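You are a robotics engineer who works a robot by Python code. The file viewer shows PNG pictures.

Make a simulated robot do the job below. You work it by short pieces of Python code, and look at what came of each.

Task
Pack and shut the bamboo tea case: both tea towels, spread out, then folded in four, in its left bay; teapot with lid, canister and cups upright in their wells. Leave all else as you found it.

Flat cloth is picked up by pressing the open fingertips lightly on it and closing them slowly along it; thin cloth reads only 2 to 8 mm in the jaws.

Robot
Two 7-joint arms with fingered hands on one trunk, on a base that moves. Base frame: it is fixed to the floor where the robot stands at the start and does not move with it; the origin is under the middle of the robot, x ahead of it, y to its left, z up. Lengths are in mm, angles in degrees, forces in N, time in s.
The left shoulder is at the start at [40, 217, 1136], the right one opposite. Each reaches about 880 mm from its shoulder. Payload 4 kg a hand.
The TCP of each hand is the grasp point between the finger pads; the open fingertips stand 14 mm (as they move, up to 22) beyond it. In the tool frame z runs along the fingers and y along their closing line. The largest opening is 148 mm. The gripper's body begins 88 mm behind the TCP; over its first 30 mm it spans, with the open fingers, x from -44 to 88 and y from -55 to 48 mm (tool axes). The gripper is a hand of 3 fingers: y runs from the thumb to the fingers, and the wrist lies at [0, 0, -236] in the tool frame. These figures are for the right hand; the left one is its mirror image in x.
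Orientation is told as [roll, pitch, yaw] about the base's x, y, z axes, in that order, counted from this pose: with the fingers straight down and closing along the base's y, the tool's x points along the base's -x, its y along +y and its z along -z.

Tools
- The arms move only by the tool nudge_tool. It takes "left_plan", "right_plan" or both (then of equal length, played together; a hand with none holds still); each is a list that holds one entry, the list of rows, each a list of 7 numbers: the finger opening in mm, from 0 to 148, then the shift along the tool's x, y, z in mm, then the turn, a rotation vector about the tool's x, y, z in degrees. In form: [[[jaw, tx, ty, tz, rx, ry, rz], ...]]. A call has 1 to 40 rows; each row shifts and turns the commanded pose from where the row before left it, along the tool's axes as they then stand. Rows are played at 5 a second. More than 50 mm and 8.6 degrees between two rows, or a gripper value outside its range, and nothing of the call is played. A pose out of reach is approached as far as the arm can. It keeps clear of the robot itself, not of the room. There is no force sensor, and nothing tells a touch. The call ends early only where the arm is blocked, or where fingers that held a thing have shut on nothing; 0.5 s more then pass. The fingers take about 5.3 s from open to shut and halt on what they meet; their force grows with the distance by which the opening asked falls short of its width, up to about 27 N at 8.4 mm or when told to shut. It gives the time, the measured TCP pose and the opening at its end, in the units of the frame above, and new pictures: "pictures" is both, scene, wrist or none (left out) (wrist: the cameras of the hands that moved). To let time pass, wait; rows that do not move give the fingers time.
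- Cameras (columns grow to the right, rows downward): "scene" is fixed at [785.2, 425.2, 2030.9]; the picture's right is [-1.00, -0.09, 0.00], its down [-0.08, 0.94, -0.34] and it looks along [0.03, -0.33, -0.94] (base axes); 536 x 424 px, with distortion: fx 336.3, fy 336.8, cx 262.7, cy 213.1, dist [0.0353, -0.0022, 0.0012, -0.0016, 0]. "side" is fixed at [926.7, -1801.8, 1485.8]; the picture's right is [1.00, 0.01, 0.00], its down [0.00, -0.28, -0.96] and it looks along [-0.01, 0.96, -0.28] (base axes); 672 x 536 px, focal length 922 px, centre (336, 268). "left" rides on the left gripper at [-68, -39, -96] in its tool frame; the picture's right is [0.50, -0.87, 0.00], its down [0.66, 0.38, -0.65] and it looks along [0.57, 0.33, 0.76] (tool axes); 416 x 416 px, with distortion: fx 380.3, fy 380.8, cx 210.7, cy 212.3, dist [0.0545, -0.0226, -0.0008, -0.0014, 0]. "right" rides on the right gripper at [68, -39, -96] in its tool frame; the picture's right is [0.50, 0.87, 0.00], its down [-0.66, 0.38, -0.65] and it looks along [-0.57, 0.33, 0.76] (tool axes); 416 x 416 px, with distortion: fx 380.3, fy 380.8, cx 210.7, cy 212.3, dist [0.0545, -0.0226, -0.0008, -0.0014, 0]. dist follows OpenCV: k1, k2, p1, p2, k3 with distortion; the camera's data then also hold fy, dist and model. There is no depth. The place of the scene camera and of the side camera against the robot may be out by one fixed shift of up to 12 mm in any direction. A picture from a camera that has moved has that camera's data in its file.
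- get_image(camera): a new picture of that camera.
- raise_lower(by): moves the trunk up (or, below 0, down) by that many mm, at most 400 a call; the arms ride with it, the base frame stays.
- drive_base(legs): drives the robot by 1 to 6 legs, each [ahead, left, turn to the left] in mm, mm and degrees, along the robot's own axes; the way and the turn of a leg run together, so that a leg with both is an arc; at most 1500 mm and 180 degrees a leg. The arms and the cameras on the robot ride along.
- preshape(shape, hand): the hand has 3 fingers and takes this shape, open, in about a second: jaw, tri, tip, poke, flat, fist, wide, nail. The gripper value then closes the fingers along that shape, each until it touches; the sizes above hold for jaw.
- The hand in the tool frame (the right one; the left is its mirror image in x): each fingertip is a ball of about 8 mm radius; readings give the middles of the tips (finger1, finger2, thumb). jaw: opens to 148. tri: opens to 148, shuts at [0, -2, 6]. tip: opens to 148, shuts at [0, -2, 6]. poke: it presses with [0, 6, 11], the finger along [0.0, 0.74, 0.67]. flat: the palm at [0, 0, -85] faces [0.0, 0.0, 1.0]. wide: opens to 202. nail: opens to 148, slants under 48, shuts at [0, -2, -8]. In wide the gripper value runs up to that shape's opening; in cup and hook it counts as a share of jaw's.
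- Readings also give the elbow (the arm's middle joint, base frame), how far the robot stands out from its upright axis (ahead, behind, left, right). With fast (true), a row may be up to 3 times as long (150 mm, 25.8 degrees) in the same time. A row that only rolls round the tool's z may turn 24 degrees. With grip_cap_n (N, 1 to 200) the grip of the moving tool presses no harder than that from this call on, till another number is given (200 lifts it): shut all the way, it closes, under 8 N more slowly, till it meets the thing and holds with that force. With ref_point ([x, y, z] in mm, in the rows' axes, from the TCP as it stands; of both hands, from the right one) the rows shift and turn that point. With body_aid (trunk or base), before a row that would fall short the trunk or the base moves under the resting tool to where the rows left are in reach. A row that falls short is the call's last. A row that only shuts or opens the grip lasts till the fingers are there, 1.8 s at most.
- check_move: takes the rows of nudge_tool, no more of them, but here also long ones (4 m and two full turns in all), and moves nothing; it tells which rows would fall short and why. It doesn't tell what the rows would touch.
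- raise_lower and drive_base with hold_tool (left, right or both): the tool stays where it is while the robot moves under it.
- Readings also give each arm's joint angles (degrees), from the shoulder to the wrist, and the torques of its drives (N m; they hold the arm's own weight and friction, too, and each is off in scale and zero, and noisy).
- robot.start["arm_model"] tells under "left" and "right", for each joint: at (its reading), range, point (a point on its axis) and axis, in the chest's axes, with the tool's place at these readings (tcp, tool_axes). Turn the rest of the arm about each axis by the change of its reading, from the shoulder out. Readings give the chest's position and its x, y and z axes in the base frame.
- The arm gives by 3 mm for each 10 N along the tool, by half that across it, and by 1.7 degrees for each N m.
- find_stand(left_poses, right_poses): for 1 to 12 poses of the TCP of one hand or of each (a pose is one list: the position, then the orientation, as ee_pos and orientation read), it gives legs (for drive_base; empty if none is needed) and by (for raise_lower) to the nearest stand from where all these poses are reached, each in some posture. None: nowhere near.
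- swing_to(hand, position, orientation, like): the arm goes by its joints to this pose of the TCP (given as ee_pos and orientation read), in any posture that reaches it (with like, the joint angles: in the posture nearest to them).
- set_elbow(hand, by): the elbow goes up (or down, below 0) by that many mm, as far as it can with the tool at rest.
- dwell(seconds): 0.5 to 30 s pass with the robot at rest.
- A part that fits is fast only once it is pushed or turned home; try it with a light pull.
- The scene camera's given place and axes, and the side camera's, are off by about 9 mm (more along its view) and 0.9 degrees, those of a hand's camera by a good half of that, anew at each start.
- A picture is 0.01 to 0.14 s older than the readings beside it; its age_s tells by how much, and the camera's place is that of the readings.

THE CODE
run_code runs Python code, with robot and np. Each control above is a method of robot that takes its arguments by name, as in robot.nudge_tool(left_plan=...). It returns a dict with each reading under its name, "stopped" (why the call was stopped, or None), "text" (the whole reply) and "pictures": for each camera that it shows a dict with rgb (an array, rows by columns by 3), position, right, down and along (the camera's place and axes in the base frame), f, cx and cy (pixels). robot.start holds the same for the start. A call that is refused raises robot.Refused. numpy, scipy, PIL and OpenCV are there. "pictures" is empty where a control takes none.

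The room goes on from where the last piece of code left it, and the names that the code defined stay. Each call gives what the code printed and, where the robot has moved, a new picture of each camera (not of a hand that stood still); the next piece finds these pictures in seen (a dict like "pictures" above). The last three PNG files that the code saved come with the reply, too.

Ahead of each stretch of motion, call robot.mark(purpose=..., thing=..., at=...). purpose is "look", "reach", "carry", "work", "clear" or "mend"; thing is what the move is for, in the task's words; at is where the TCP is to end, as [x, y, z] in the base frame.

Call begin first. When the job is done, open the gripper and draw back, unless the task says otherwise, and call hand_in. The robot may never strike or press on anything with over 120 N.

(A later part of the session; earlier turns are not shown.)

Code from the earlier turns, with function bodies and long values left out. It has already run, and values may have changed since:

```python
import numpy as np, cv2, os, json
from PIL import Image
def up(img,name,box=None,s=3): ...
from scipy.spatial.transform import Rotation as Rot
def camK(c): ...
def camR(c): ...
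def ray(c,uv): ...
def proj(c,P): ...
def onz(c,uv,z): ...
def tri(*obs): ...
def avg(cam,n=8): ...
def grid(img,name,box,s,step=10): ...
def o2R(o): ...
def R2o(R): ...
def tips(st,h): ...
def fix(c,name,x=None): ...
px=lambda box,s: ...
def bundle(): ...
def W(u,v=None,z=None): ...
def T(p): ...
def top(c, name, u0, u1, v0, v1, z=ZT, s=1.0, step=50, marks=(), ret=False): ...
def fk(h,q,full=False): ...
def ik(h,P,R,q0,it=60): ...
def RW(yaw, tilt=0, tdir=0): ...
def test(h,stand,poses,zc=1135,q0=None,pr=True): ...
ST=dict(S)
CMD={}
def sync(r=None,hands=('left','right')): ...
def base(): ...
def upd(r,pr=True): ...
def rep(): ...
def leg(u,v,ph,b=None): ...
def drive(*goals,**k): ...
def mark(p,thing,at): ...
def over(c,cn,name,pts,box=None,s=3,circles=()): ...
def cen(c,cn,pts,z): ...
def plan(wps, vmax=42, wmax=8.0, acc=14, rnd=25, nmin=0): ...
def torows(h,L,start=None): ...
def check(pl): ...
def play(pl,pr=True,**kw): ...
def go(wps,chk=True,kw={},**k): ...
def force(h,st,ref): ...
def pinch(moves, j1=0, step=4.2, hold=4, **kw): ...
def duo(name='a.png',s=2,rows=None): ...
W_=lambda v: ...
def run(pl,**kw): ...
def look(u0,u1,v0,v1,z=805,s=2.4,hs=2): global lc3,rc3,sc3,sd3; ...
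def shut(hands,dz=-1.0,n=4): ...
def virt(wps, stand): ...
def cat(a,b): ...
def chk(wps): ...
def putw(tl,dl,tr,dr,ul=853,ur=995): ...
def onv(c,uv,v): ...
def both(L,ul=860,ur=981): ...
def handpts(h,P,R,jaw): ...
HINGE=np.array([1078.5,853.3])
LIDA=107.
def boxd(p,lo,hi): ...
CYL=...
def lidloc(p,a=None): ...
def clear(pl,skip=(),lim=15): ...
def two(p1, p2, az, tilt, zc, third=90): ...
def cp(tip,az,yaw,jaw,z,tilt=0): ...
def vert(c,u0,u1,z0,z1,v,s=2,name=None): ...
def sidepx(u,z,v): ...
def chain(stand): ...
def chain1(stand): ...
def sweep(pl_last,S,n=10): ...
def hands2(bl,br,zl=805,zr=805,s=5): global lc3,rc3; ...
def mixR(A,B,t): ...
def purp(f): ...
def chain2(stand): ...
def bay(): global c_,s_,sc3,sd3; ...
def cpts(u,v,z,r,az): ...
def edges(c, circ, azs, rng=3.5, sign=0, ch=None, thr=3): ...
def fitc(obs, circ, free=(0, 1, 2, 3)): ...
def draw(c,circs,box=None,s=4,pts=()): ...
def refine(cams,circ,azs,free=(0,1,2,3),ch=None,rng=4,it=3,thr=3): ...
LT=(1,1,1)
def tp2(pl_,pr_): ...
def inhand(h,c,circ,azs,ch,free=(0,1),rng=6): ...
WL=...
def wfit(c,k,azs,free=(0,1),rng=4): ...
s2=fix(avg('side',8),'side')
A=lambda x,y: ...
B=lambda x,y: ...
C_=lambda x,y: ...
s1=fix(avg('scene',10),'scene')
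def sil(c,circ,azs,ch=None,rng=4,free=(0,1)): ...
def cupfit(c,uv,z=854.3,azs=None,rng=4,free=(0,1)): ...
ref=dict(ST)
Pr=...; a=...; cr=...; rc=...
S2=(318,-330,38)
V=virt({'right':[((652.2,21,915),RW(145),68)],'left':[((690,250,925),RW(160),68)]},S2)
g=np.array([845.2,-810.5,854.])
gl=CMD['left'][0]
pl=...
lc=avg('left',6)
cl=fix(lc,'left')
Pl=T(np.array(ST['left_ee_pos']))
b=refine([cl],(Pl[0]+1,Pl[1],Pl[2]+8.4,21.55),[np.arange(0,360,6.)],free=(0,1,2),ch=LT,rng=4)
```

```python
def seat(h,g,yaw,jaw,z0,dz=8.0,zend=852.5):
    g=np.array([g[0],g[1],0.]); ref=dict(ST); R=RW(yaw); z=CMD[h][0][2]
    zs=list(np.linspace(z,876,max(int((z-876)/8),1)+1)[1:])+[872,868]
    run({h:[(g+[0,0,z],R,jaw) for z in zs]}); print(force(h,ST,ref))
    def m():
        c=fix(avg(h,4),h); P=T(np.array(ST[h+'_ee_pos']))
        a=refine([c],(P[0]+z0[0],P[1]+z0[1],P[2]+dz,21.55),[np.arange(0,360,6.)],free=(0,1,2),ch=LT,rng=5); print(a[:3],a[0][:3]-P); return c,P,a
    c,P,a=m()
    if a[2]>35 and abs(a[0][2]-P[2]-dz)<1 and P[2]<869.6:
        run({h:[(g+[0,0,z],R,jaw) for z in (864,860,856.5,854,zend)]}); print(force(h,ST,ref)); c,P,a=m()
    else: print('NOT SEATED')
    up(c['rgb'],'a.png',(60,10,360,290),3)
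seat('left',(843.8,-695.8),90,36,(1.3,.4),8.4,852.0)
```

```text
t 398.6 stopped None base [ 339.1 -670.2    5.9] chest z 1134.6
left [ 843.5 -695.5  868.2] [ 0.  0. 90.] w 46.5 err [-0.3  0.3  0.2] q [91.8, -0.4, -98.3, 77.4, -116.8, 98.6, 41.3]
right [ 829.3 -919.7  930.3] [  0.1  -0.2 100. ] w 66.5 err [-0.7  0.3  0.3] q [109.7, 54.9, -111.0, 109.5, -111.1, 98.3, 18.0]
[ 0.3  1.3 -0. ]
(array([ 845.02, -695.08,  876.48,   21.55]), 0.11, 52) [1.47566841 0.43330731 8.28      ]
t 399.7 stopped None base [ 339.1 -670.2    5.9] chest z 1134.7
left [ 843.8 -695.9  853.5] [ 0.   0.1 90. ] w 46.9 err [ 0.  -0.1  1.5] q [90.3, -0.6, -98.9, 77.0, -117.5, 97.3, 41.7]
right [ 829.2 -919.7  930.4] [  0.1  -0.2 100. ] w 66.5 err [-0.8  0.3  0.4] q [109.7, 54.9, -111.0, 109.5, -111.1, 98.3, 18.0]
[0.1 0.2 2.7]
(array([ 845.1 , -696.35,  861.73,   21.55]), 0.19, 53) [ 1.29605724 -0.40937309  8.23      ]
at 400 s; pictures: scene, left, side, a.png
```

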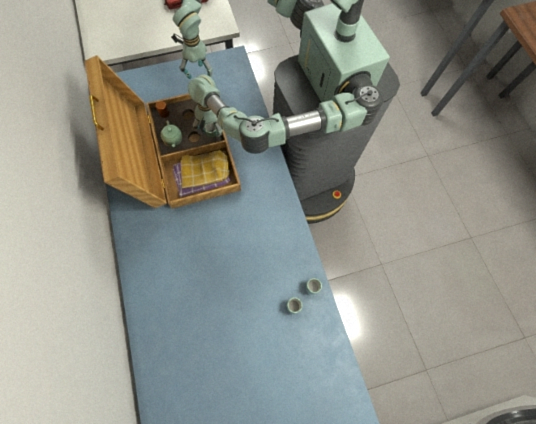

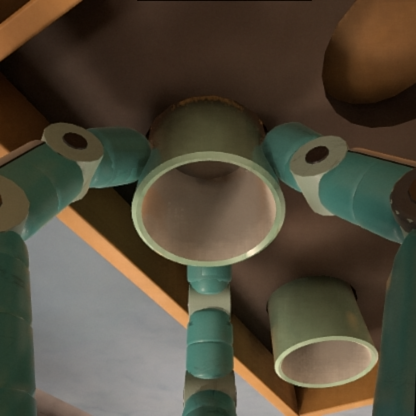

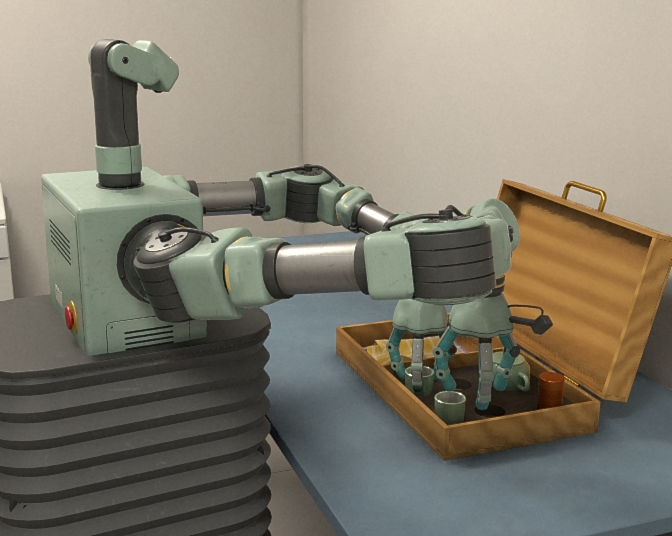

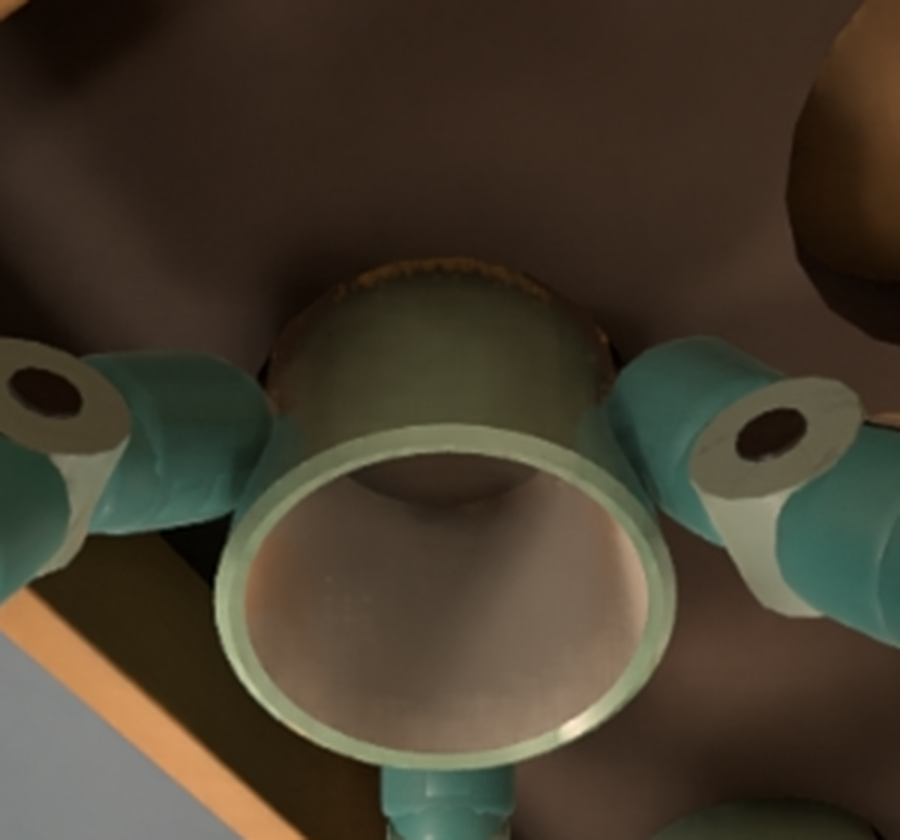

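```python
CYL['c2']=(845,-696.2,25,862.5)
mark('clear','cup',(844,-696,925))
g=np.array([843.8,-695.8,853.2])
run({'left':[(g,RW(90),j) for j in (55,63,63)]})
V=virt({'right':[((652.2,21,918),RW(145),68)],'left':[((700,235,930),RW(160),68)]},S2)
cr_=CMD['right']
pl=plan({'left':[(g+[0,0,65],RW(90),64),V['left'][0]],'right':[(cr_[0]+[0,15,0],cr_[1],68),V['right'][0]]},vmax=42,acc=12,rnd=12)
print(clear(pl),clear(sweep({h:pl[h][-1] for h in pl},S2,20),lim=35))
print(min(np.linalg.norm(a[0]-b[0]) for a,b in zip(pl['left'],pl['right'])))
mark('reach','cups',(652.2,21,846.5))
run(pl)
drive(S2); CMD['left'][2]=CMD['right'][2]=68
rc=avg('right',6); cr=fix(rc,'right')
a=refine([cr],(652.2,21,854.3,21.55),[np.arange(0,360,6.)],free=(0,1),ch=LT,rng=7); print('C',a[:3])
b=refine([cr],(737.9,64.2,854.3,21.55),[np.arange(0,360,6.)],free=(0,1),ch=LT,rng=7); print('D',b[:3])
Image.fromarray(draw(cr,[a[0],b[0]],None,2.2)).save('a.png')
```

```text
t 401.0 stopped None base [ 339.1 -670.2    5.9] chest z 1134.7
left [ 843.2 -695.2  853. ] [ 0.   0.1 90. ] w 63.0 err [-0.6  0.6 -0.2] q [90.3, -0.5, -99.0, 77.2, -117.5, 97.3, 41.8]
right [ 829.2 -919.7  930.4] [  0.1  -0.2 100. ] w 66.5 err [-0.8  0.3  0.4] q [109.7, 54.9, -111.0, 109.5, -111.1, 98.3, 17.9]
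{('left', 'front'): (10.7, 0), ('left', 'c2'): (5.4, 0)} {}
200.68929786785193
t 404.9 stopped None base [ 339.1 -670.2    5.9] chest z 1135.5
left [ 962.2 -393.2  929.4] [2.00e-01 1.00e-01 1.28e+02] w 67.9 err [-0.5  0.8 -0.6] q [98.0, 21.4, -102.6, 52.9, -111.2, 104.7, 29.4]
right [ 807.8 -549.3  917.7] [  0.   -0.2 112.7] w 66.5 err [-0.9  0.7 -0.3] q [100.5, 2.1, -101.2, 85.1, -107.6, 95.9, 35.3]
t 409.6 stopped stopped in leg 1: the robot was blocked; the commanded pose is now the measured one base [ 353.3 -530.2   18.8] chest z 1135.5
left [ 900.7 -122.8  929.7] [2.000e-01 1.000e-01 1.408e+02] w 67.9 err [0. 0. 0.] q [98.0, 21.3, -102.7, 52.8, -111.1, 104.8, 29.3]
right [ 784.6 -309.5  918.1] [-1.00e-01  1.00e-01  1.26e+02] w 66.5 err [0. 0. 0.] q [100.7, 2.0, -101.4, 85.2, -107.7, 96.0, 35.0]
Traceback (most recent call last):
  File "code181", line 14, in <module>
    a=refine([cr],(652.2,21,854.3,21.55),[np.arange(0,360,6.)],free=(0,1),ch=LT,rng=7); print('C',a[:3])
  File "code133", line 7, in refine
    circ,e,n=fitc(obs,circ,free)
             ~~~~^^^^^^^^^^^^^^^
  File "code132", line 26, in fitc
    s=least_squares(res,x0[list(free)],loss='soft_l1',f_scale=.25,diff_step=1e-5); y=x0.copy(); y[list(free)]=s.x
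  File "code132", line 25, in res
    return np.concatenate(out)
           ~~~~~~~~~~~~~~^^^^^
ValueError: need at least one array to concatenate
at 410 s; pictures: scene, right, left, side
```

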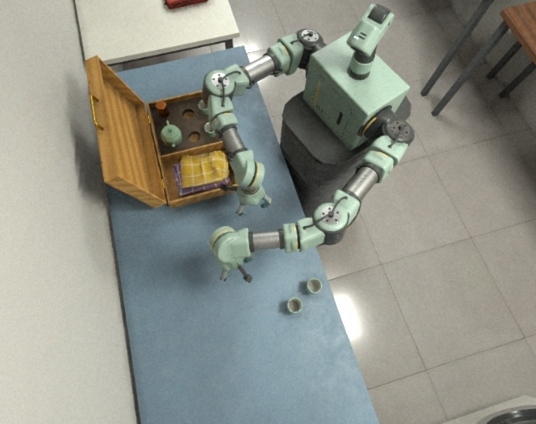

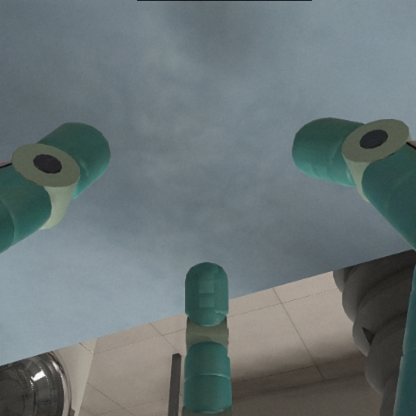

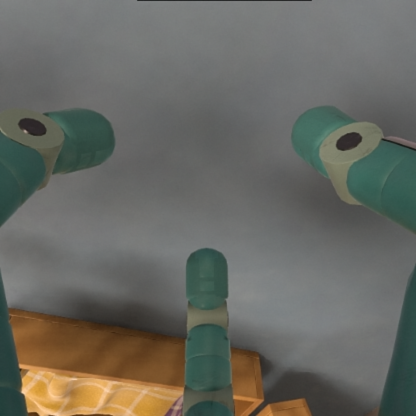

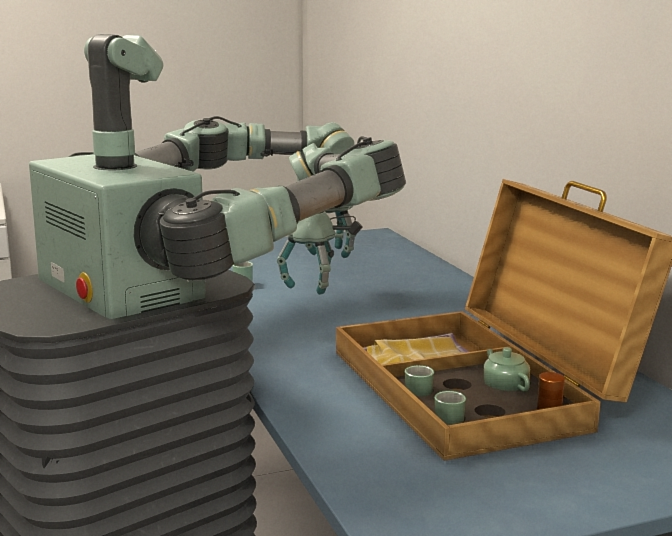

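```python
print(ST['text'][:400])
def bpath(goals,b=None,n=12):
    b=np.array(base() if b is None else b,float); out=[]
    for g in goals:
        L=leg(*g,b=tuple(b))
        for f in np.linspace(0,1,n):
            th=np.radians(L[2])*f; d=np.array(L[:2])*f
            if abs(th)>1e-6: d=np.array([[np.sin(th),-(1-np.cos(th))],[1-np.cos(th),np.sin(th)]])@d/th
            a=np.radians(b[2]); out.append(np.r_[b[:2]+np.array([[np.cos(a),-np.sin(a)],[np.sin(a),np.cos(a)]])@d,b[2]+L[2]*f])
        b=np.array(g,float)
    return np.array(out).round(1)
print(bpath([S2],b=(339.1,-670.2,5.9),n=6))
print(bpath([(305,-330,38)],n=8)); print(bpath([(318,-480,22),(310,-330,38)],n=5))
s1n=fix(avg('scene',8),'scene'); s2n=fix(avg('side',8),'side')
def shift(a,b,box):
    x0,y0,x1,y1=box; f=lambda c:cv2.cvtColor(c['rgb'][y0:y1,x0:x1],cv2.COLOR_RGB2GRAY).astype(np.float32)
    w=np.eye(2,3,dtype=np.float32); cv2.findTransformECC(f(a),f(b),w,cv2.MOTION_TRANSLATION,(3,100,1e-5),None,3); return w[:,2].round(2)
print('case lid',shift(s1,s1n,(85,110,150,215)),'cups',shift(s1,s1n,(280,293,312,320)),'side case corner',shift(s2,s2n,(570,400,640,460)))
```

```text
t: 409.6
left_ee_pos: [881.7, 221.2, 929.7]
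left_orientation: [0.2, 0.1, 162.6]
left_width: 67.9
left_shape: jaw
left_fingertips: [[-36.3, 20.8, 6.2], [35.6, 20.9, 7.1], [0.1, -42.0, 6.4]]
left_joint angles: [98.0, 21.3, -102.7, 52.8, -111.1, 104.8, 29.3]
left_joint torques: [20.08, -0.66, 3.88, -1.78, -0.03, -0.01, 0.04]
left_elbow: [609.0, 138.0, 1179.0]
right_ee_pos: [843.4, 4.7, 918.1]
right_o
[[ 339.1 -670.2    5.9]
 [ 350.2 -602.1   12.3]
 [ 353.7 -533.1   18.7]
 [ 349.4 -464.2   25.2]
 [ 337.5 -396.2   31.6]
 [ 318.  -330.    38. ]]
[[ 353.3 -530.2   18.8]
 [ 350.5 -500.7   21.6]
 [ 346.4 -471.5   24.3]
 [ 340.8 -442.5   27.1]
 [ 333.9 -413.7   29.8]
 [ 325.6 -385.4   32.5]
 [ 316.  -357.4   35.3]
 [ 305.  -330.    38. ]]
[[ 353.3 -530.2   18.8]
 [ 344.7 -517.4   19.6]
 [ 336.  -504.8   20.4]
 [ 327.1 -492.4   21.2]
 [ 318.  -480.    22. ]
 [ 318.  -480.    22. ]
 [ 319.9 -442.4   26. ]
 [ 319.2 -404.7   30. ]
 [ 315.9 -367.2   34. ]
 [ 310.  -330.    38. ]]
case lid [ 0.03 -0.02] cups [0.07 0.13] side case corner [0.12 0.43]
at 410 s; pictures: none, as the robot has not moved
```

```python
mark('mend','cups',(652.2,21,918))
print(bpath([(315,-495,20),(314,-330,38)],n=5)[:,0].max())
drive((315,-495,20),(314,-330,38)); CMD['left'][2]=CMD['right'][2]=68
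rc=avg('right',6); cr=fix(rc,'right')
try:
    a=refine([cr],(652.2,21,854.3,21.55),[np.arange(0,360,6.)],free=(0,1),ch=LT,rng=7); print('C',a[:3])
    Image.fromarray(draw(cr,[a[0],(737.9,64.2,854.3,21.55)],None,2.2)).save('a.png')
except Exception as e: print(e)
```

```text
353.3
t 412.3 stopped None base [ 316.  -327.    37.9] chest z 1135.5
left [697.1 236.7 930.2] [1.0e-01 1.0e-01 1.6e+02] w 67.9 err [0. 0. 0.] q [98.1, 21.3, -102.7, 52.9, -111.1, 104.8, 29.4]
right [648.9  22.1 918.4] [-1.000e-01  1.000e-01  1.451e+02] w 66.5 err [0. 0. 0.] q [100.7, 2.0, -101.3, 85.3, -107.7, 96.0, 35.0]
C (array([651.62,  20.52, 854.3 ,  21.55]), 0.4, 54)
at 412 s; pictures: scene, right, left, side, a.png
```

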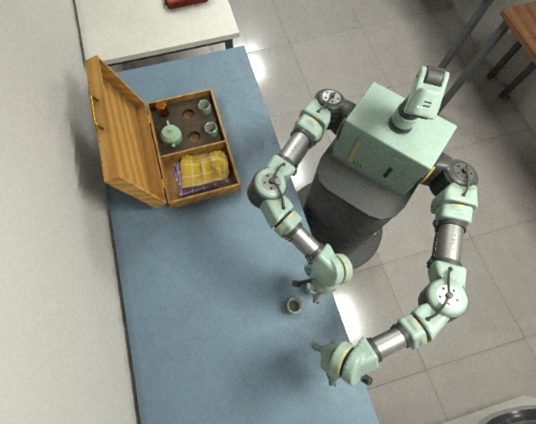

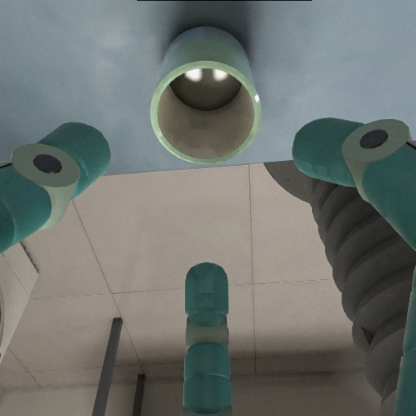

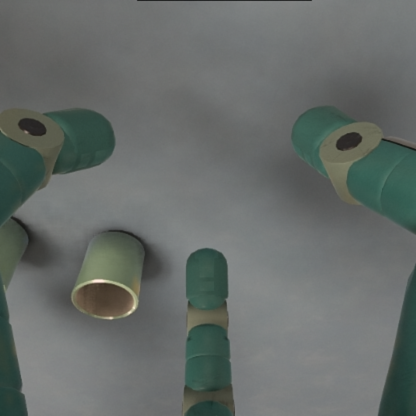

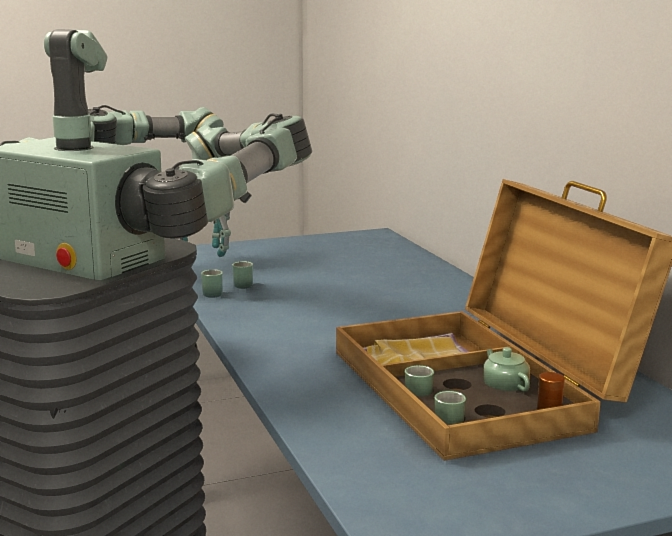

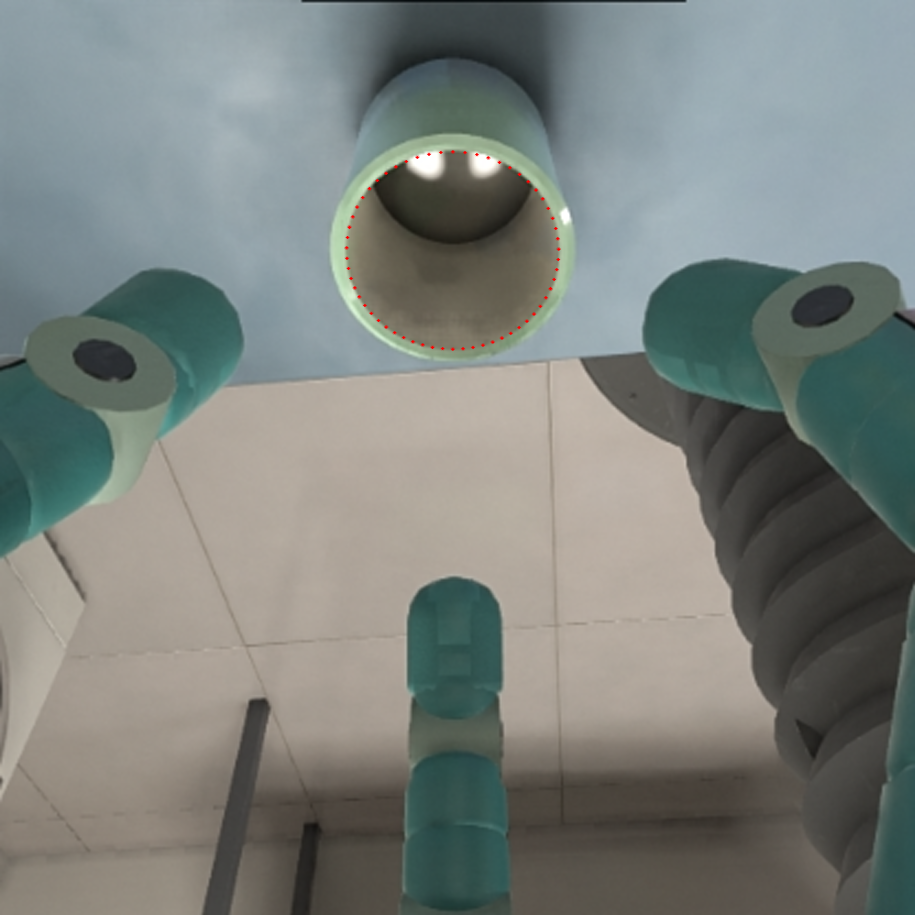

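```python
hs=fix(avg('scene',14),'scene'); hd=fix(avg('side',14),'side')
up(hs['rgb'],'a.png',(78,85,128,140),16); up(hd['rgb'],'b.png',(545,170,625,230),13)
print(LIDA,HINGE)
```

```text
107.0 [1078.5  853.3]
at 412 s; pictures: a.png, b.png
```

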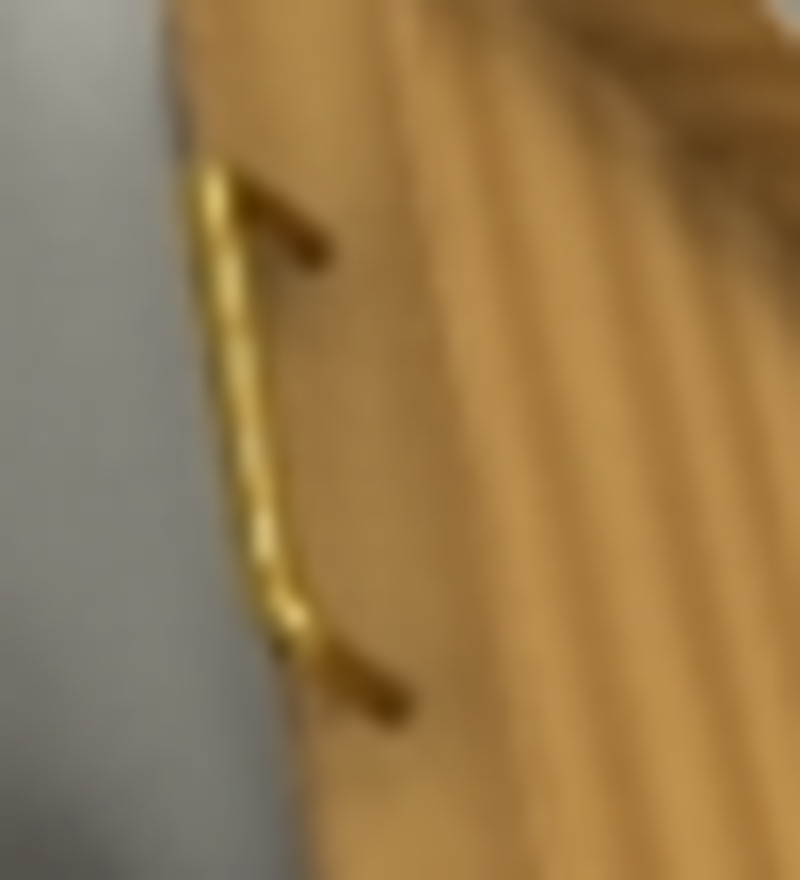

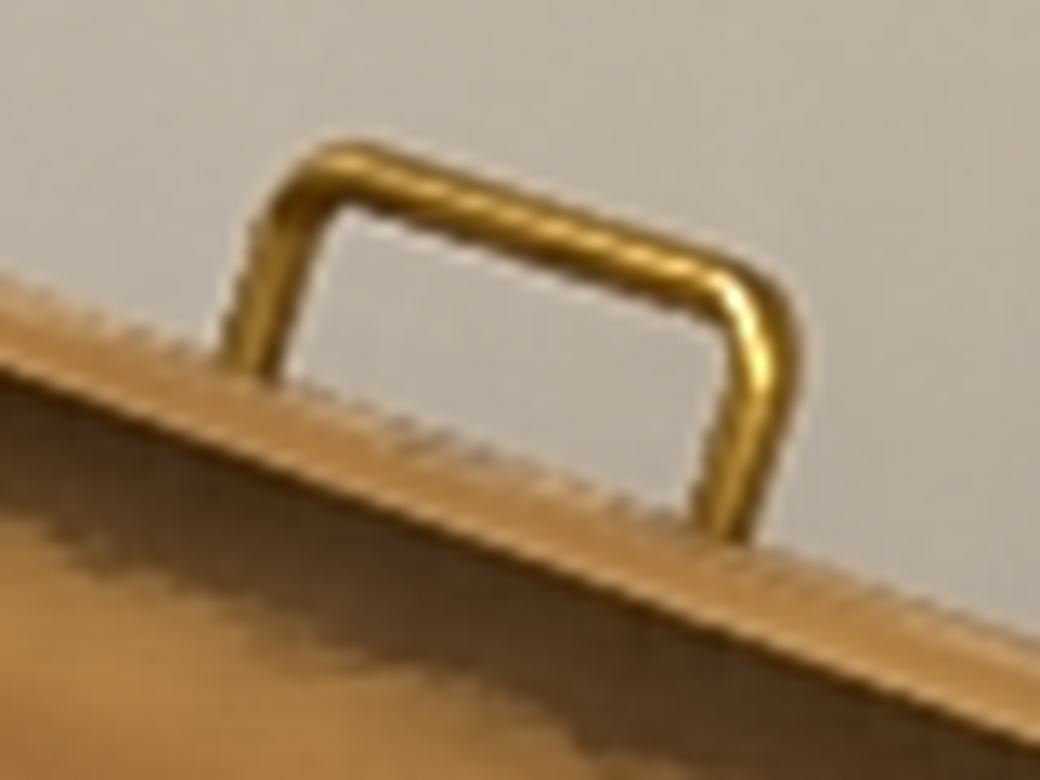

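```python
A=lambda x,y:(78+x/16-.47,85+y/16-.47); B=lambda x,y:(545+x/13-.46,170+y/13-.46)
H={}
for nm,ob in {'baseL':((hs,A(395,705)),(hd,B(247,378))),'baseR':((hs,A(312,250)),(hd,B(718,540))),'cornerL':((hs,A(280,622)),(hd,B(318,165))),'cornerR':((hs,A(205,165)),(hd,B(785,315)))}.items():
    p,e=tri(*ob); H[nm]=T(p); print(nm,T(p).round(1),lidloc(T(p)[None]).round(1),e)
def lidpt(l0,l2,v,a):
    a=np.radians(a); q=HINGE+l0*np.array([-np.cos(a),np.sin(a)])+l2*np.array([np.sin(a),np.cos(a)]); return np.array([q[0],v,q[1]])
def RH(pitch,yawz=0):
    # left/right hand pointing forward, 'pitch' below horizontal, thumb on the upper/far side
    return Rot.from_euler('z',yawz,degrees=True).as_matrix()@Rot.from_euler('y',-(90-pitch),degrees=True).as_matrix()@RW(90)
print(RH(40).round(2))
for S3 in ((335,-750,-12),(335,-780,-15),(338,-740,-5)):
  print(S3)
  print('  w3',chk(virt({'right':[((918.5,-810.6,915),RW(90),36),((918.5,-810.6,853),RW(90),36)],'left':[((880,-520,930),RW(115),36)]*2},S3))[:150])
  print('  w1',chk(virt({'left':[((918.6,-696,915),RW(115),36),((918.6,-696,853),RW(115),36)],'right':[((800,-1000,930),RW(90),36)]*2},S3))[:150])
  for dz in (100,160):
    wl=[]
    for a in (107,95,80,60,40,20,0):
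        pt=38+(107-a)/107*17; R=RH(pt); wl.append((lidpt(322,28,-655,a)+R[:,2]*12-[0,0,dz],R,10))
    print('  lid',dz,chk(virt({'left':wl,'right':[((750,-1050,930),RW(80),36)]*7},S3))[:250])
```

```text
baseL [1177.1 -600.7 1119.8] [[ 283.7 -600.7   16.4]] [array([-0.1, -0. ]), array([-0.2,  0.1])]
baseR [1177.3 -710.6 1120.6] [[ 284.5 -710.6   16.3]] [array([0., 0.]), array([ 0., -0.])]
cornerL [1185.5 -601.2 1150. ] [[ 315.  -601.2   15.6]] [array([-0.2, -0.1]), array([-0.3,  0.2])]
cornerR [1185.1 -709.4 1150.2] [[ 315.1 -709.4   15.1]] [array([-0.2, -0.1]), array([-0.3,  0.2])]
[[-0.   -0.64  0.77]
 [-1.    0.    0.  ]
 [-0.   -0.77 -0.64]]
(335, -750, -12)
  w3 every row is in reach
  w1 every row is in reach
  lid 100 left hand would fall short: row 19, 20, 21 (row 19: joint 3, 4, 5 at its end (1 is at the shoulder); short by 25.0 mm and 0.0 degrees; another posture of the arm reaches the last pose; with body_aid the robot looks for a place from which the rows are
  lid 160 left hand would fall short: row 18, 19, 20, 21 (row 18: joint 3, 5 at its end (1 is at the shoulder); short by 49.0 mm and 1.0 degrees; another posture of the arm reaches the last pose; with body_aid the robot looks for a place from which the rows ar
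(335, -780, -15)
  w3 every row is in reach
  w1 every row is in reach
  lid 100 left hand would fall short: row 17, 18, 19, 20, 21 (row 17: joint 4, 5 at its end (1 is at the shoulder); short by 5.0 mm and 0.0 degrees; another posture of the arm reaches the last pose; with body_aid the robot looks for a place from which the rows
  lid 160 left hand would fall short: row 17, 18, 19, 20, 21 (row 17: joint 3, 5 at its end (1 is at the shoulder); short by 36.0 mm and 1.0 degrees; another posture of the arm reaches the last pose; with body_aid the robot looks for a place from which the row
(338, -740, -5)
  w3 every row is in reach
  w1 every row is in reach
  lid 100 left hand would fall short: row 20, 21 (row 20: joint 3, 5 at its end (1 is at the shoulder); short by 37.0 mm and 1.0 degrees; another posture of the arm reaches the last pose; with body_aid the robot looks for a place from which the rows are in rea
  lid 160 left hand would fall short: row 18, 19, 20, 21 (row 18: joint 3, 5 at its end (1 is at the shoulder); short by 13.0 mm and 0.0 degrees; another posture of the arm reaches the last pose; with body_aid the robot looks for a place from which the rows ar
at 412 s; pictures: scene, side
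```

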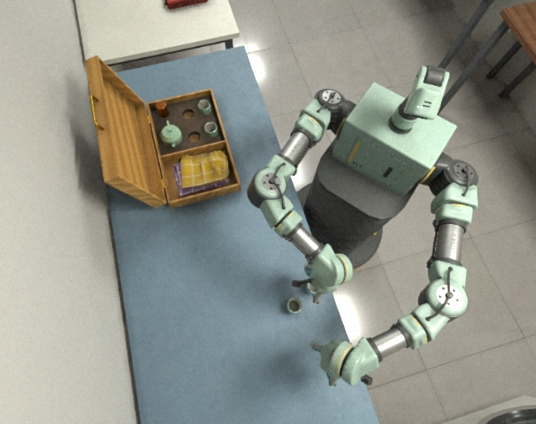

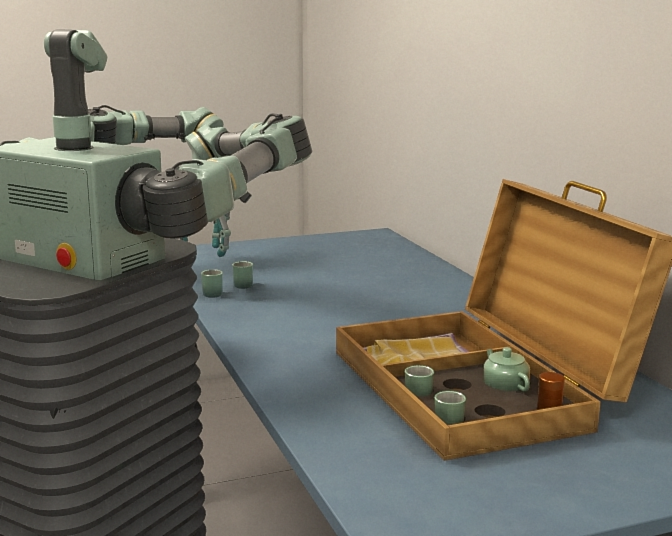

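```python
import time,itertools,re
def lidpath(p0,p1,yz=0,yz1=None,dz=0,angs=(107,95,80,65,50,35,20,10,0),jaw=10,v=-655.5):
    wl=[]
    for a in angs:
        f=(107-a)/107; R=RH(p0+f*(p1-p0),yz+f*((yz if yz1 is None else yz1)-yz)); wl.append((lidpt(315,16,v,a)+R[:,2]*6-[0,0,dz],R,jaw))
    return wl
t0=time.time(); res=[]
for S3 in ((335,-750,-12),(338,-740,-5),(340,-700,0),(335,-690,-12)):
  for dz,p0,p1 in itertools.product((0,90,180),(20,32),(48,58)):
    wl=lidpath(p0,p1,dz=dz)
    t=chk(virt({'left':wl,'right':[((750,-1100,930),RW(80),36)]*len(wl)},S3))
    m=re.search(r'short: (row [\d, ]+)\((.*?); short by ([\d.]+)',t)
    print(S3,dz,p0,p1,'OK' if t.startswith('every') else (m.group(1),m.group(2)[:40],m.group(3)) if m else t[:100])
    if time.time()-t0>100: break
```

```text
(335, -750, -12) 0 20 48 ('row 18, 19, 20, 21 ', 'row 18: joint 4 at its end (1 is at the ', '14.0')
(335, -750, -12) 0 20 58 ('row 19, 20, 21 ', 'row 19: joint 4 at its end (1 is at the ', '20.0')
(335, -750, -12) 0 32 48 ('row 18, 19, 20, 21 ', 'row 18: joint 4 at its end (1 is at the ', '42.0')
(335, -750, -12) 0 32 58 ('row 19, 20 ', 'row 19: joint 4 at its end (1 is at the ', '42.0')
(335, -750, -12) 90 20 48 ('row 17, 18, 19, 20, 21, 22 ', 'row 17: joint 3, 5 at its end (1 is at t', '13.0')
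(335, -750, -12) 90 20 58 ('row 19, 20, 21, 22 ', 'row 19: joint 4, 5 at its end (1 is at t', '34.0')
(335, -750, -12) 90 32 48 ('row 17, 18, 19, 20, 21 ', 'row 17: joint 3, 4, 5 at its end (1 is a', '7.0')
(335, -750, -12) 90 32 58 ('row 19, 20, 21 ', 'row 19: joint 4, 5 at its end (1 is at t', '35.0')
(335, -750, -12) 180 20 48 ('row 10, 13, 15, 16, 17, 18, 19, 20, 21 ', 'row 10: joint 3, 5 at its end (1 is at t', '11.0')
(335, -750, -12) 180 20 58 ('row 10, 16, 17, 18, 19, 20, 21 ', 'row 10: joint 3, 5 at its end (1 is at t', '6.0')
(335, -750, -12) 180 32 48 ('row 15, 16, 17, 18, 19, 20, 21 ', 'row 15: joint 3, 5 at its end (1 is at t', '35.0')
(335, -750, -12) 180 32 58 ('row 17, 18, 19, 20, 21 ', 'row 17: joint 3, 5 at its end (1 is at t', '37.0')
(338, -740, -5) 0 20 48 ('row 20, 21 ', 'row 20: joint 4, 5 at its end (1 is at t', '46.0')
(338, -740, -5) 0 20 58 OK
(338, -740, -5) 0 32 48 ('row 19, 20 ', 'row 19: joint 4, 5 at its end (1 is at t', '24.0')
(338, -740, -5) 0 32 58 OK
(338, -740, -5) 90 20 48 ('row 18, 19, 20, 21, 22 ', 'row 18: joint 3, 5 at its end (1 is at t', '13.0')
(338, -740, -5) 90 20 58 ('row 21, 22 ', 'row 21: joint 3, 5 at its end (1 is at t', '37.0')
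(338, -740, -5) 90 32 48 ('row 18, 19, 20, 21 ', 'row 18: joint 3, 5 at its end (1 is at t', '13.0')
(338, -740, -5) 90 32 58 ('row 20, 21 ', 'row 20: joint 3, 5 at its end (1 is at t', '13.0')
(338, -740, -5) 180 20 48 ('row 14, 15, 16, 17, 18, 19, 20, 21, 22 ', 'row 14: joint 3, 5 at its end (1 is at t', '49.0')
(338, -740, -5) 180 20 58 ('row 17, 18, 19, 20, 21 ', 'row 17: joint 3, 5 at its end (1 is at t', '37.0')
(338, -740, -5) 180 32 48 ('row 16, 17, 18, 19, 20, 21 ', 'row 16: joint 3, 5 at its end (1 is at t', '36.0')
(338, -740, -5) 180 32 58 ('row 18, 19, 20, 21 ', 'row 18: joint 3, 5 at its end (1 is at t', '37.0')
(340, -700, 0) 0 20 48 OK
(340, -700, 0) 0 20 58 OK
(340, -700, 0) 0 32 48 ('row 11, 12, 13, 14, 15, 16, 17, 18, 19, 20, 21, 22 ', 'row 11: joint 4 at its end (1 is at the ', '25.0')
(340, -700, 0) 0 32 58 OK
(340, -700, 0) 90 20 48 ('row 21, 22, 23 ', 'row 21: joint 3, 5 at its end (1 is at t', '12.0')
(340, -700, 0) 90 20 58 OK
(340, -700, 0) 90 32 48 ('row 22, 23 ', 'row 22: joint 3, 5 at its end (1 is at t', '36.0')
(340, -700, 0) 90 32 58 OK
(340, -700, 0) 180 20 48 ('row 18, 19, 20, 21, 22, 23 ', 'row 18: joint 3, 5 at its end (1 is at t', '36.0')
(340, -700, 0) 180 20 58 ('row 21, 22 ', 'row 21: joint 3, 5 at its end (1 is at t', '36.0')
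(340, -700, 0) 180 32 48 ('row 19, 20, 21, 22, 23 ', 'row 19: joint 3, 5 at its end (1 is at t', '12.0')
(340, -700, 0) 180 32 58 ('row 22, 23 ', 'row 22: joint 3, 5 at its end (1 is at t', '36.0')
(335, -690, -12) 0 20 48 ('row 20 ', 'row 20: joint 4, 5 at its end (1 is at t', '31.0')
(335, -690, -12) 0 20 58 OK
(335, -690, -12) 0 32 48 ('row 19 ', 'row 19: joint 4, 5 at its end (1 is at t', '9.0')
(335, -690, -12) 0 32 58 OK
(335, -690, -12) 90 20 48 ('row 20, 21, 22 ', 'row 20: joint 3, 5 at its end (1 is at t', '47.0')
(335, -690, -12) 90 20 58 OK
(335, -690, -12) 90 32 48 ('row 19, 20, 21 ', 'row 19: joint 3, 5 at its end (1 is at t', '13.0')
(335, -690, -12) 90 32 58 OK
(335, -690, -12) 180 20 48 ('row 15, 17, 18, 19, 20, 21, 22 ', 'row 15: joint 3, 5 at its end (1 is at t', '36.0')
(335, -690, -12) 180 20 58 ('row 18, 19, 20, 21 ', 'row 18: joint 3, 5 at its end (1 is at t', '13.0')
(335, -690, -12) 180 32 48 ('row 17, 18, 19, 20, 21 ', 'row 17: joint 3, 5 at its end (1 is at t', '48.0')
(335, -690, -12) 180 32 58 ('row 19, 20, 21 ', 'row 19: joint 3, 5 at its end (1 is at t', '48.0')
at 412 s; pictures: scene, side
```

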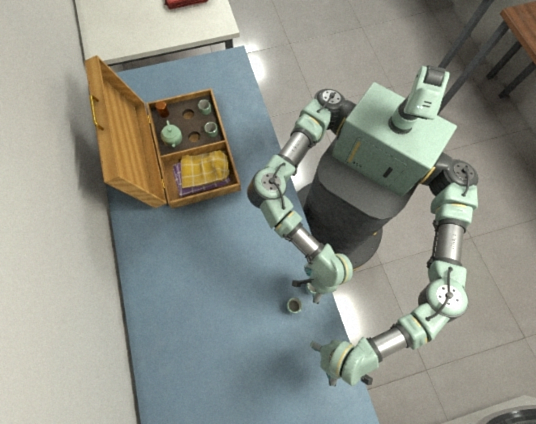

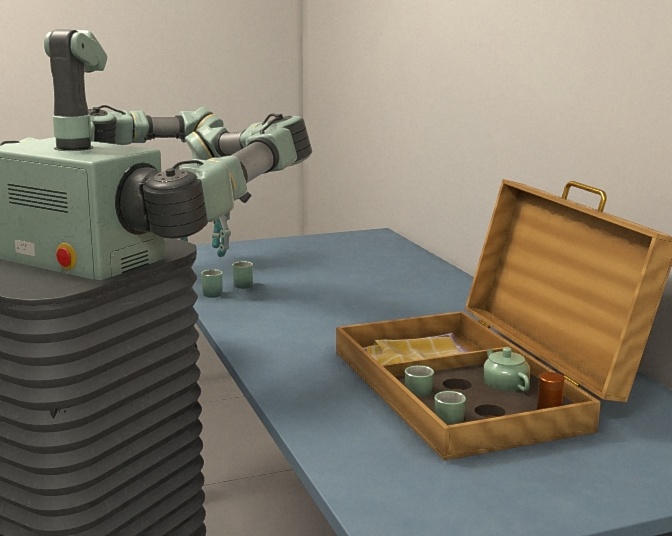

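```python
def short(t):
    m=re.search(r'short: (row [\d, ]+)\((.*?); short by ([\d.]+)',t)
    return 'OK' if t.startswith('every') else (m.group(1),m.group(2)[:40],m.group(3)) if m else t[:100]
for S3 in ((337,-680,-5),(335,-655,-8),(335,-640,-12),(340,-680,0),(333,-620,-14)):
  print(S3,'w3',short(chk(virt({'right':[((918.5,-810.6,915),RW(90),36),((918.5,-810.6,853),RW(90),36)],'left':[((880,-520,930),RW(115),36)]*2},S3))),
   'w1',short(chk(virt({'left':[((918.6,-696,915),RW(115),36),((918.6,-696,853),RW(115),36)],'right':[((800,-1000,930),RW(90),36)]*2},S3))))
  for p0,p1 in ((22,45),(22,52),(28,52)):
    wl=lidpath(p0,p1); P,R,j=wl[-1]; wl.append((P-R[:,2]*40,R,26))
    print('    ',p0,p1,short(chk(virt({'left':wl,'right':[((750,-1100,930),RW(80),36)]*len(wl)},S3))))
```

```text
(337, -680, -5) w3 OK w1 OK
     22 45 OK
     22 52 OK
     28 52 OK
(335, -655, -8) w3 OK w1 OK
     22 45 OK
     22 52 OK
     28 52 OK
(335, -640, -12) w3 OK w1 OK
     22 45 OK
     22 52 OK
     28 52 OK
(340, -680, 0) w3 OK w1 OK
     22 45 OK
     22 52 OK
     28 52 OK
(333, -620, -14) w3 OK w1 OK
     22 45 OK
     22 52 OK
     28 52 OK
at 412 s; pictures: scene, side
```

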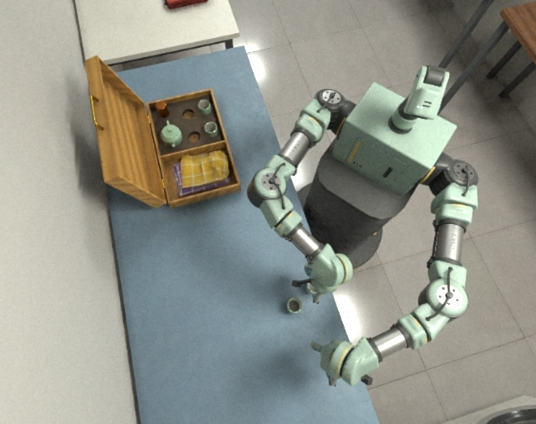

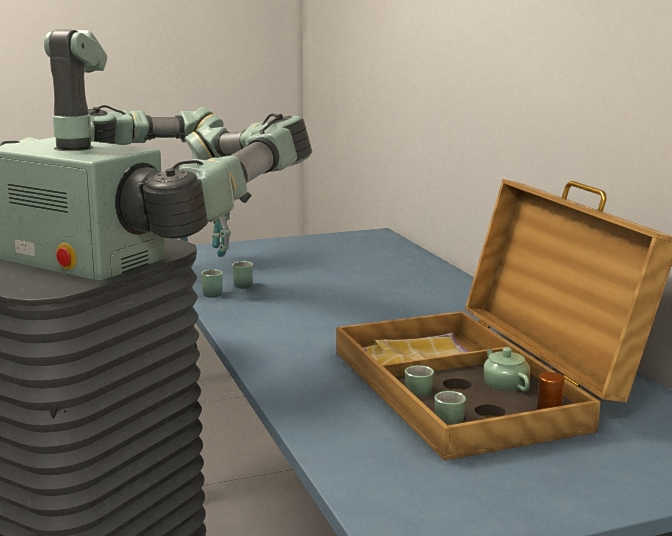

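```python
S3=(336,-675,-5)
mark('reach','cup',(651.6,20.5,846.5))
g=np.array([651.9,20.3,0]); Y=RW(145)
run(plan({'right':[(g+[0,0,895],Y,68),(g+[0,0,846.5],Y,66)]},vmax=24,acc=8,rnd=6))
cr=fix(avg('right',3),'right'); Pr=T(np.array(ST['right_ee_pos']))
a=refine([cr],(651.6,20.5,854.3,21.55),[np.arange(0,360,6.)],free=(0,1),ch=LT,rng=6); print('C',a[:3],a[0][:3]-Pr)
assert a[2]>35 and np.hypot(*(a[0][:2]-Pr[:2]))<2.5
run({'right':[(g+[0,0,846.5],Y,j) for j in (58,50,42,36,36)]},grip_cap_n=8)
CYL.pop('cupC',None)
V=virt({'right':[((912,-815,945),RW(90),36)],'left':[((900,-560,945),RW(115),36)]},S3); print(V['right'][0][0],V['left'][0][0])
gl=CMD['left'][0]
pl=plan({'right':[(g+[0,0,925],Y,36),((760,-40,945),RW(140),36),V['right'][0]],
         'left':[(gl,CMD['left'][1],68),((715,190,925),RW(160),68),((738,64.2,905),RW(158),68)]},vmax=40,acc=10,rnd=14)
print(clear(pl),min(np.linalg.norm(a[0]-b[0]) for a,b in zip(pl['left'],pl['right'])),short(check(pl)))
```

```text
t 413.9 stopped None base [ 316.1 -327.1   37.9] chest z 1135.5
left [696.9 237.4 929.7] [2.0e-01 1.0e-01 1.6e+02] w 67.9 err [-0.1  0.7 -0.5] q [98.1, 21.3, -102.7, 52.8, -111.1, 104.8, 29.3]
right [652.1  21.1 846.4] [0.000e+00 1.000e-01 1.452e+02] w 65.5 err [ 0.2  0.8 -0.1] q [93.5, 1.8, -104.8, 84.6, -112.0, 90.3, 38.0]
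C (array([652.07,  20.75, 854.3 ,  21.55]), 0.31, 57) [-0.03589315 -0.3676258   7.9       ]
t 416.0 stopped None base [ 316.1 -327.1   37.9] chest z 1135.5
left [696.9 237.3 929.8] [2.0e-01 1.0e-01 1.6e+02] w 67.9 err [-0.2  0.6 -0.4] q [98.0, 21.3, -102.7, 52.8, -111.1, 104.8, 29.3]
right [651.7  20.6 846.4] [-1.000e-01  1.000e-01  1.451e+02] w 47.6 err [-0.2  0.3 -0.1] q [93.5, 1.8, -104.8, 84.8, -112.1, 90.3, 38.1]
[833.04745953 -37.13860027 945.        ] [650.51730872 141.33196887 945.        ]
{} 144.5805362659703 OK
at 416 s; pictures: scene, right, side
```

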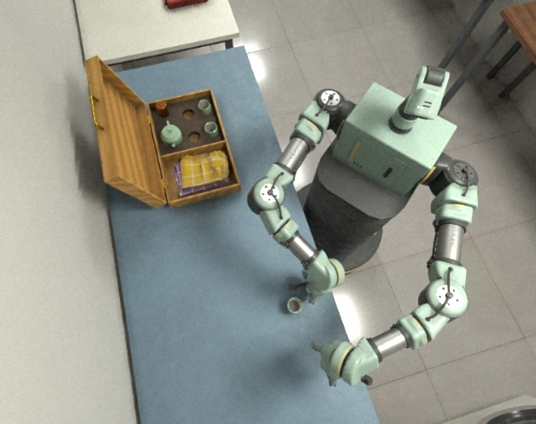

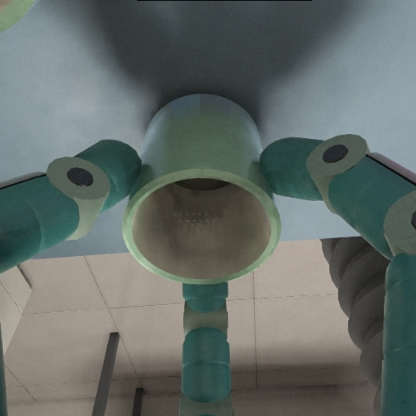

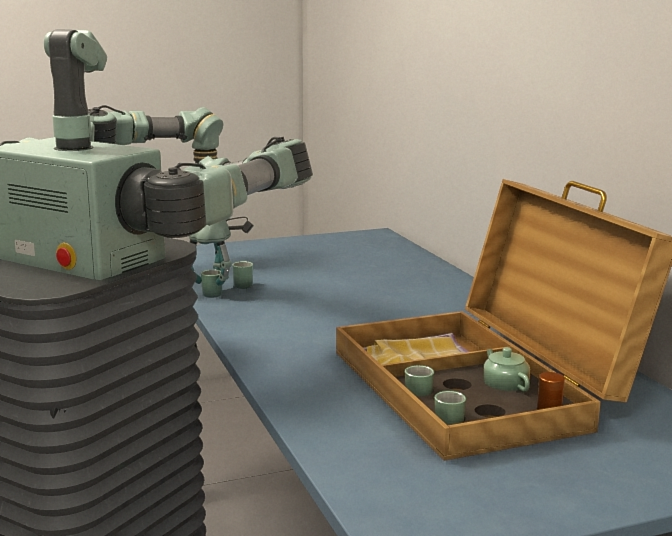

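```python
V=virt({'right':[((880,-925,945),RW(90),36)],'left':[((912,-690,935),RW(115),36)]},S3); print(V['right'][0][0],V['left'][0][0])
pl=plan({'right':[(g+[0,0,925],Y,36),((770,-80,945),RW(140),36),V['right'][0]],
         'left':[(gl,CMD['left'][1],68),((712,200,925),RW(160),68),((738,64.2,905),RW(158),68)]},vmax=40,acc=10,rnd=14)
print(clear(pl),min(np.linalg.norm(a[0]-b[0]) for a,b in zip(pl['left'],pl['right'])))
mark('reach','cup',(738,64.2,846.5))
run(pl)
cl=fix(avg('left',5),'left'); Pl=T(np.array(ST['left_ee_pos']))
b=refine([cl],(737.9,64.2,854.3,21.55),[np.arange(0,360,6.)],free=(0,1),ch=LT,rng=7); print('D',b[:3])
Image.fromarray(draw(cl,[b[0]],None,2)).save('a.png')
```

```text
[ 884.57469114 -139.45645991  945.        ] [747.87747529  54.3549721  935.        ]
{} 222.8284470756343
t 420.0 stopped None base [ 316.1 -327.1   37.9] chest z 1135.5
left [738.   64.6 904.7] [ 0.000e+00 -1.000e-01  1.584e+02] w 67.9 err [ 0.   0.4 -0.3] q [95.6, 12.8, -98.7, 72.7, -114.4, 101.8, 57.8]
right [ 884.1 -138.8  945.1] [  0.    0.2 133. ] w 47.9 err [-0.4  0.6  0.1] q [106.2, 32.6, -108.9, 84.2, -105.6, 98.1, 13.5]
D (array([738.32,  63.64, 854.3 ,  21.55]), 0.11, 52)
at 420 s; pictures: scene, right, left, side, a.png
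```

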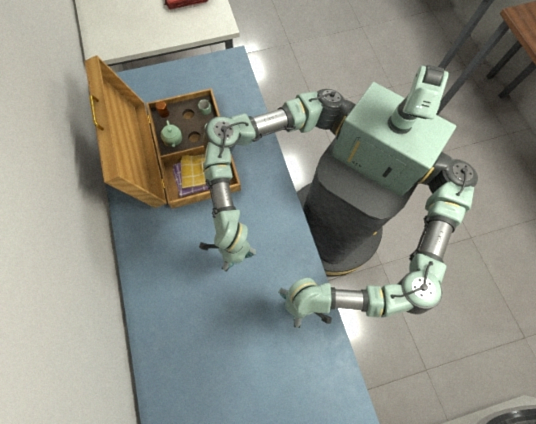

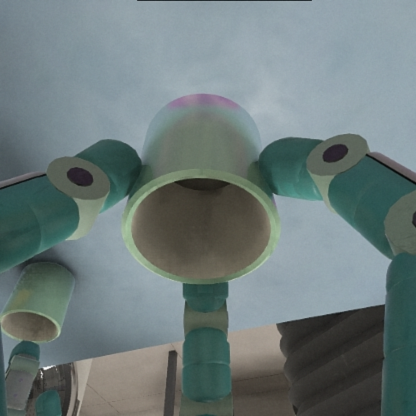

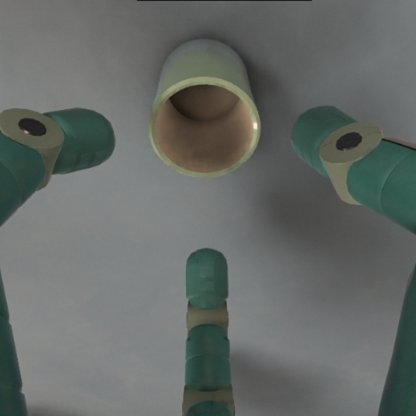

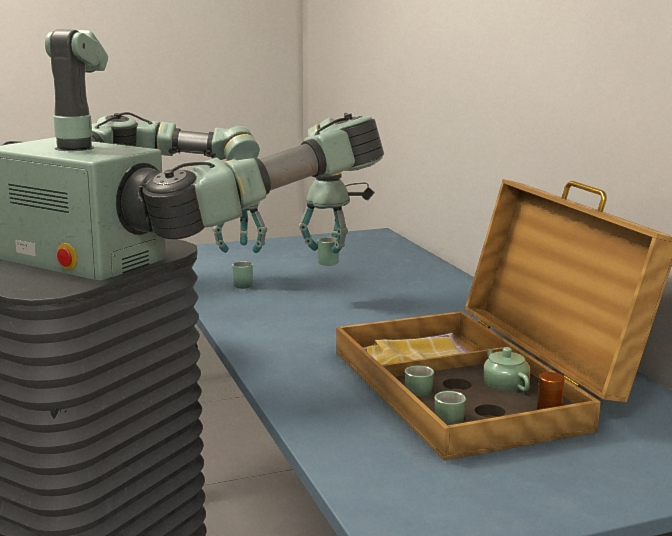

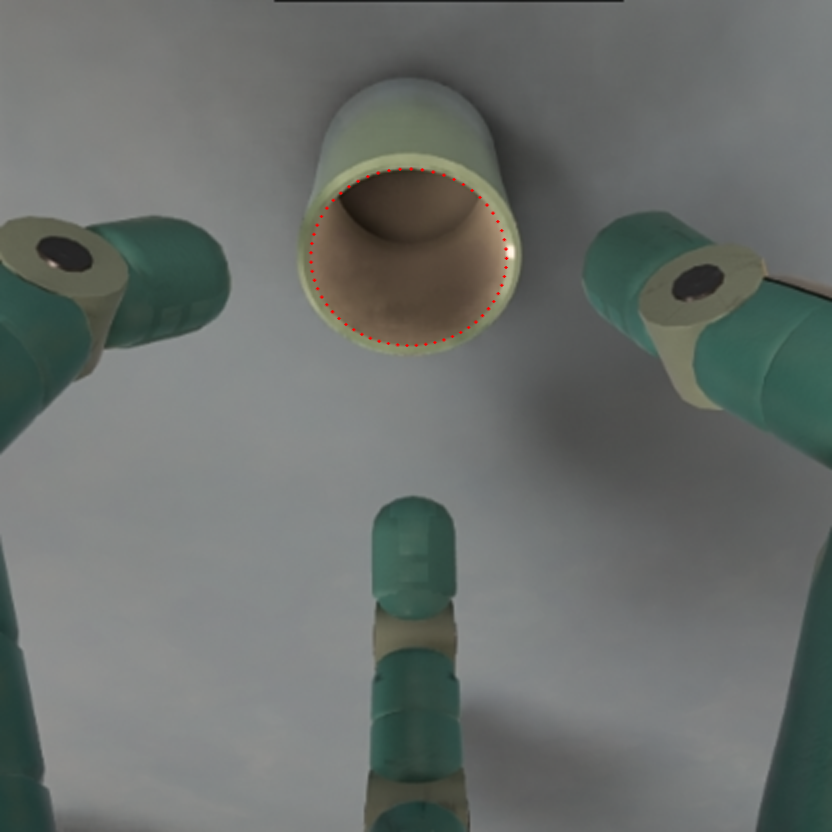

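```python
for yaw in (105,110,115,120,125):
    print(yaw,[clear({'left':[(np.array([918.6,-696,z]),RW(yaw),j) for j in (48,60)]},skip=('foam',),lim=14) for z in (853.7,856)])
print(clear({'right':[(np.array([918.6,-810.5,854]),RW(90),j) for j in (48,62)]},skip=('foam',),lim=20))
for G in ([(312,-500,16),S3],[(312,-480,12),S3],[(312,-520,8),S3]):
    p=bpath(G,n=9); print(G,p[:9,0].max(),p[9:,0].max())
```

```text
105 [{('left', 'pot'): (3.1, 1)}, {('left', 'pot'): (3.2, 1)}]
110 [{('left', 'pot'): (6.4, 1)}, {('left', 'pot'): (6.6, 1)}]
115 [{('left', 'pot'): (10.1, 1), ('left', 'c2'): (11.0, 1)}, {('left', 'pot'): (10.3, 1), ('left', 'c2'): (11.5, 1)}]
120 [{('left', 'c2'): (7.4, 1), ('left', 'pot'): (14.0, 1)}, {('left', 'c2'): (8.0, 1)}]
125 [{('left', 'c2'): (4.0, 1)}, {('left', 'c2'): (4.8, 1)}]
{}
[(312, -500, 16), (336, -675, -5)] 322.3 336.5
[(312, -480, 12), (336, -675, -5)] 322.7 336.2
[(312, -520, 8), (336, -675, -5)] 326.7 336.0
at 420 s; pictures: none, as the robot has not moved
```

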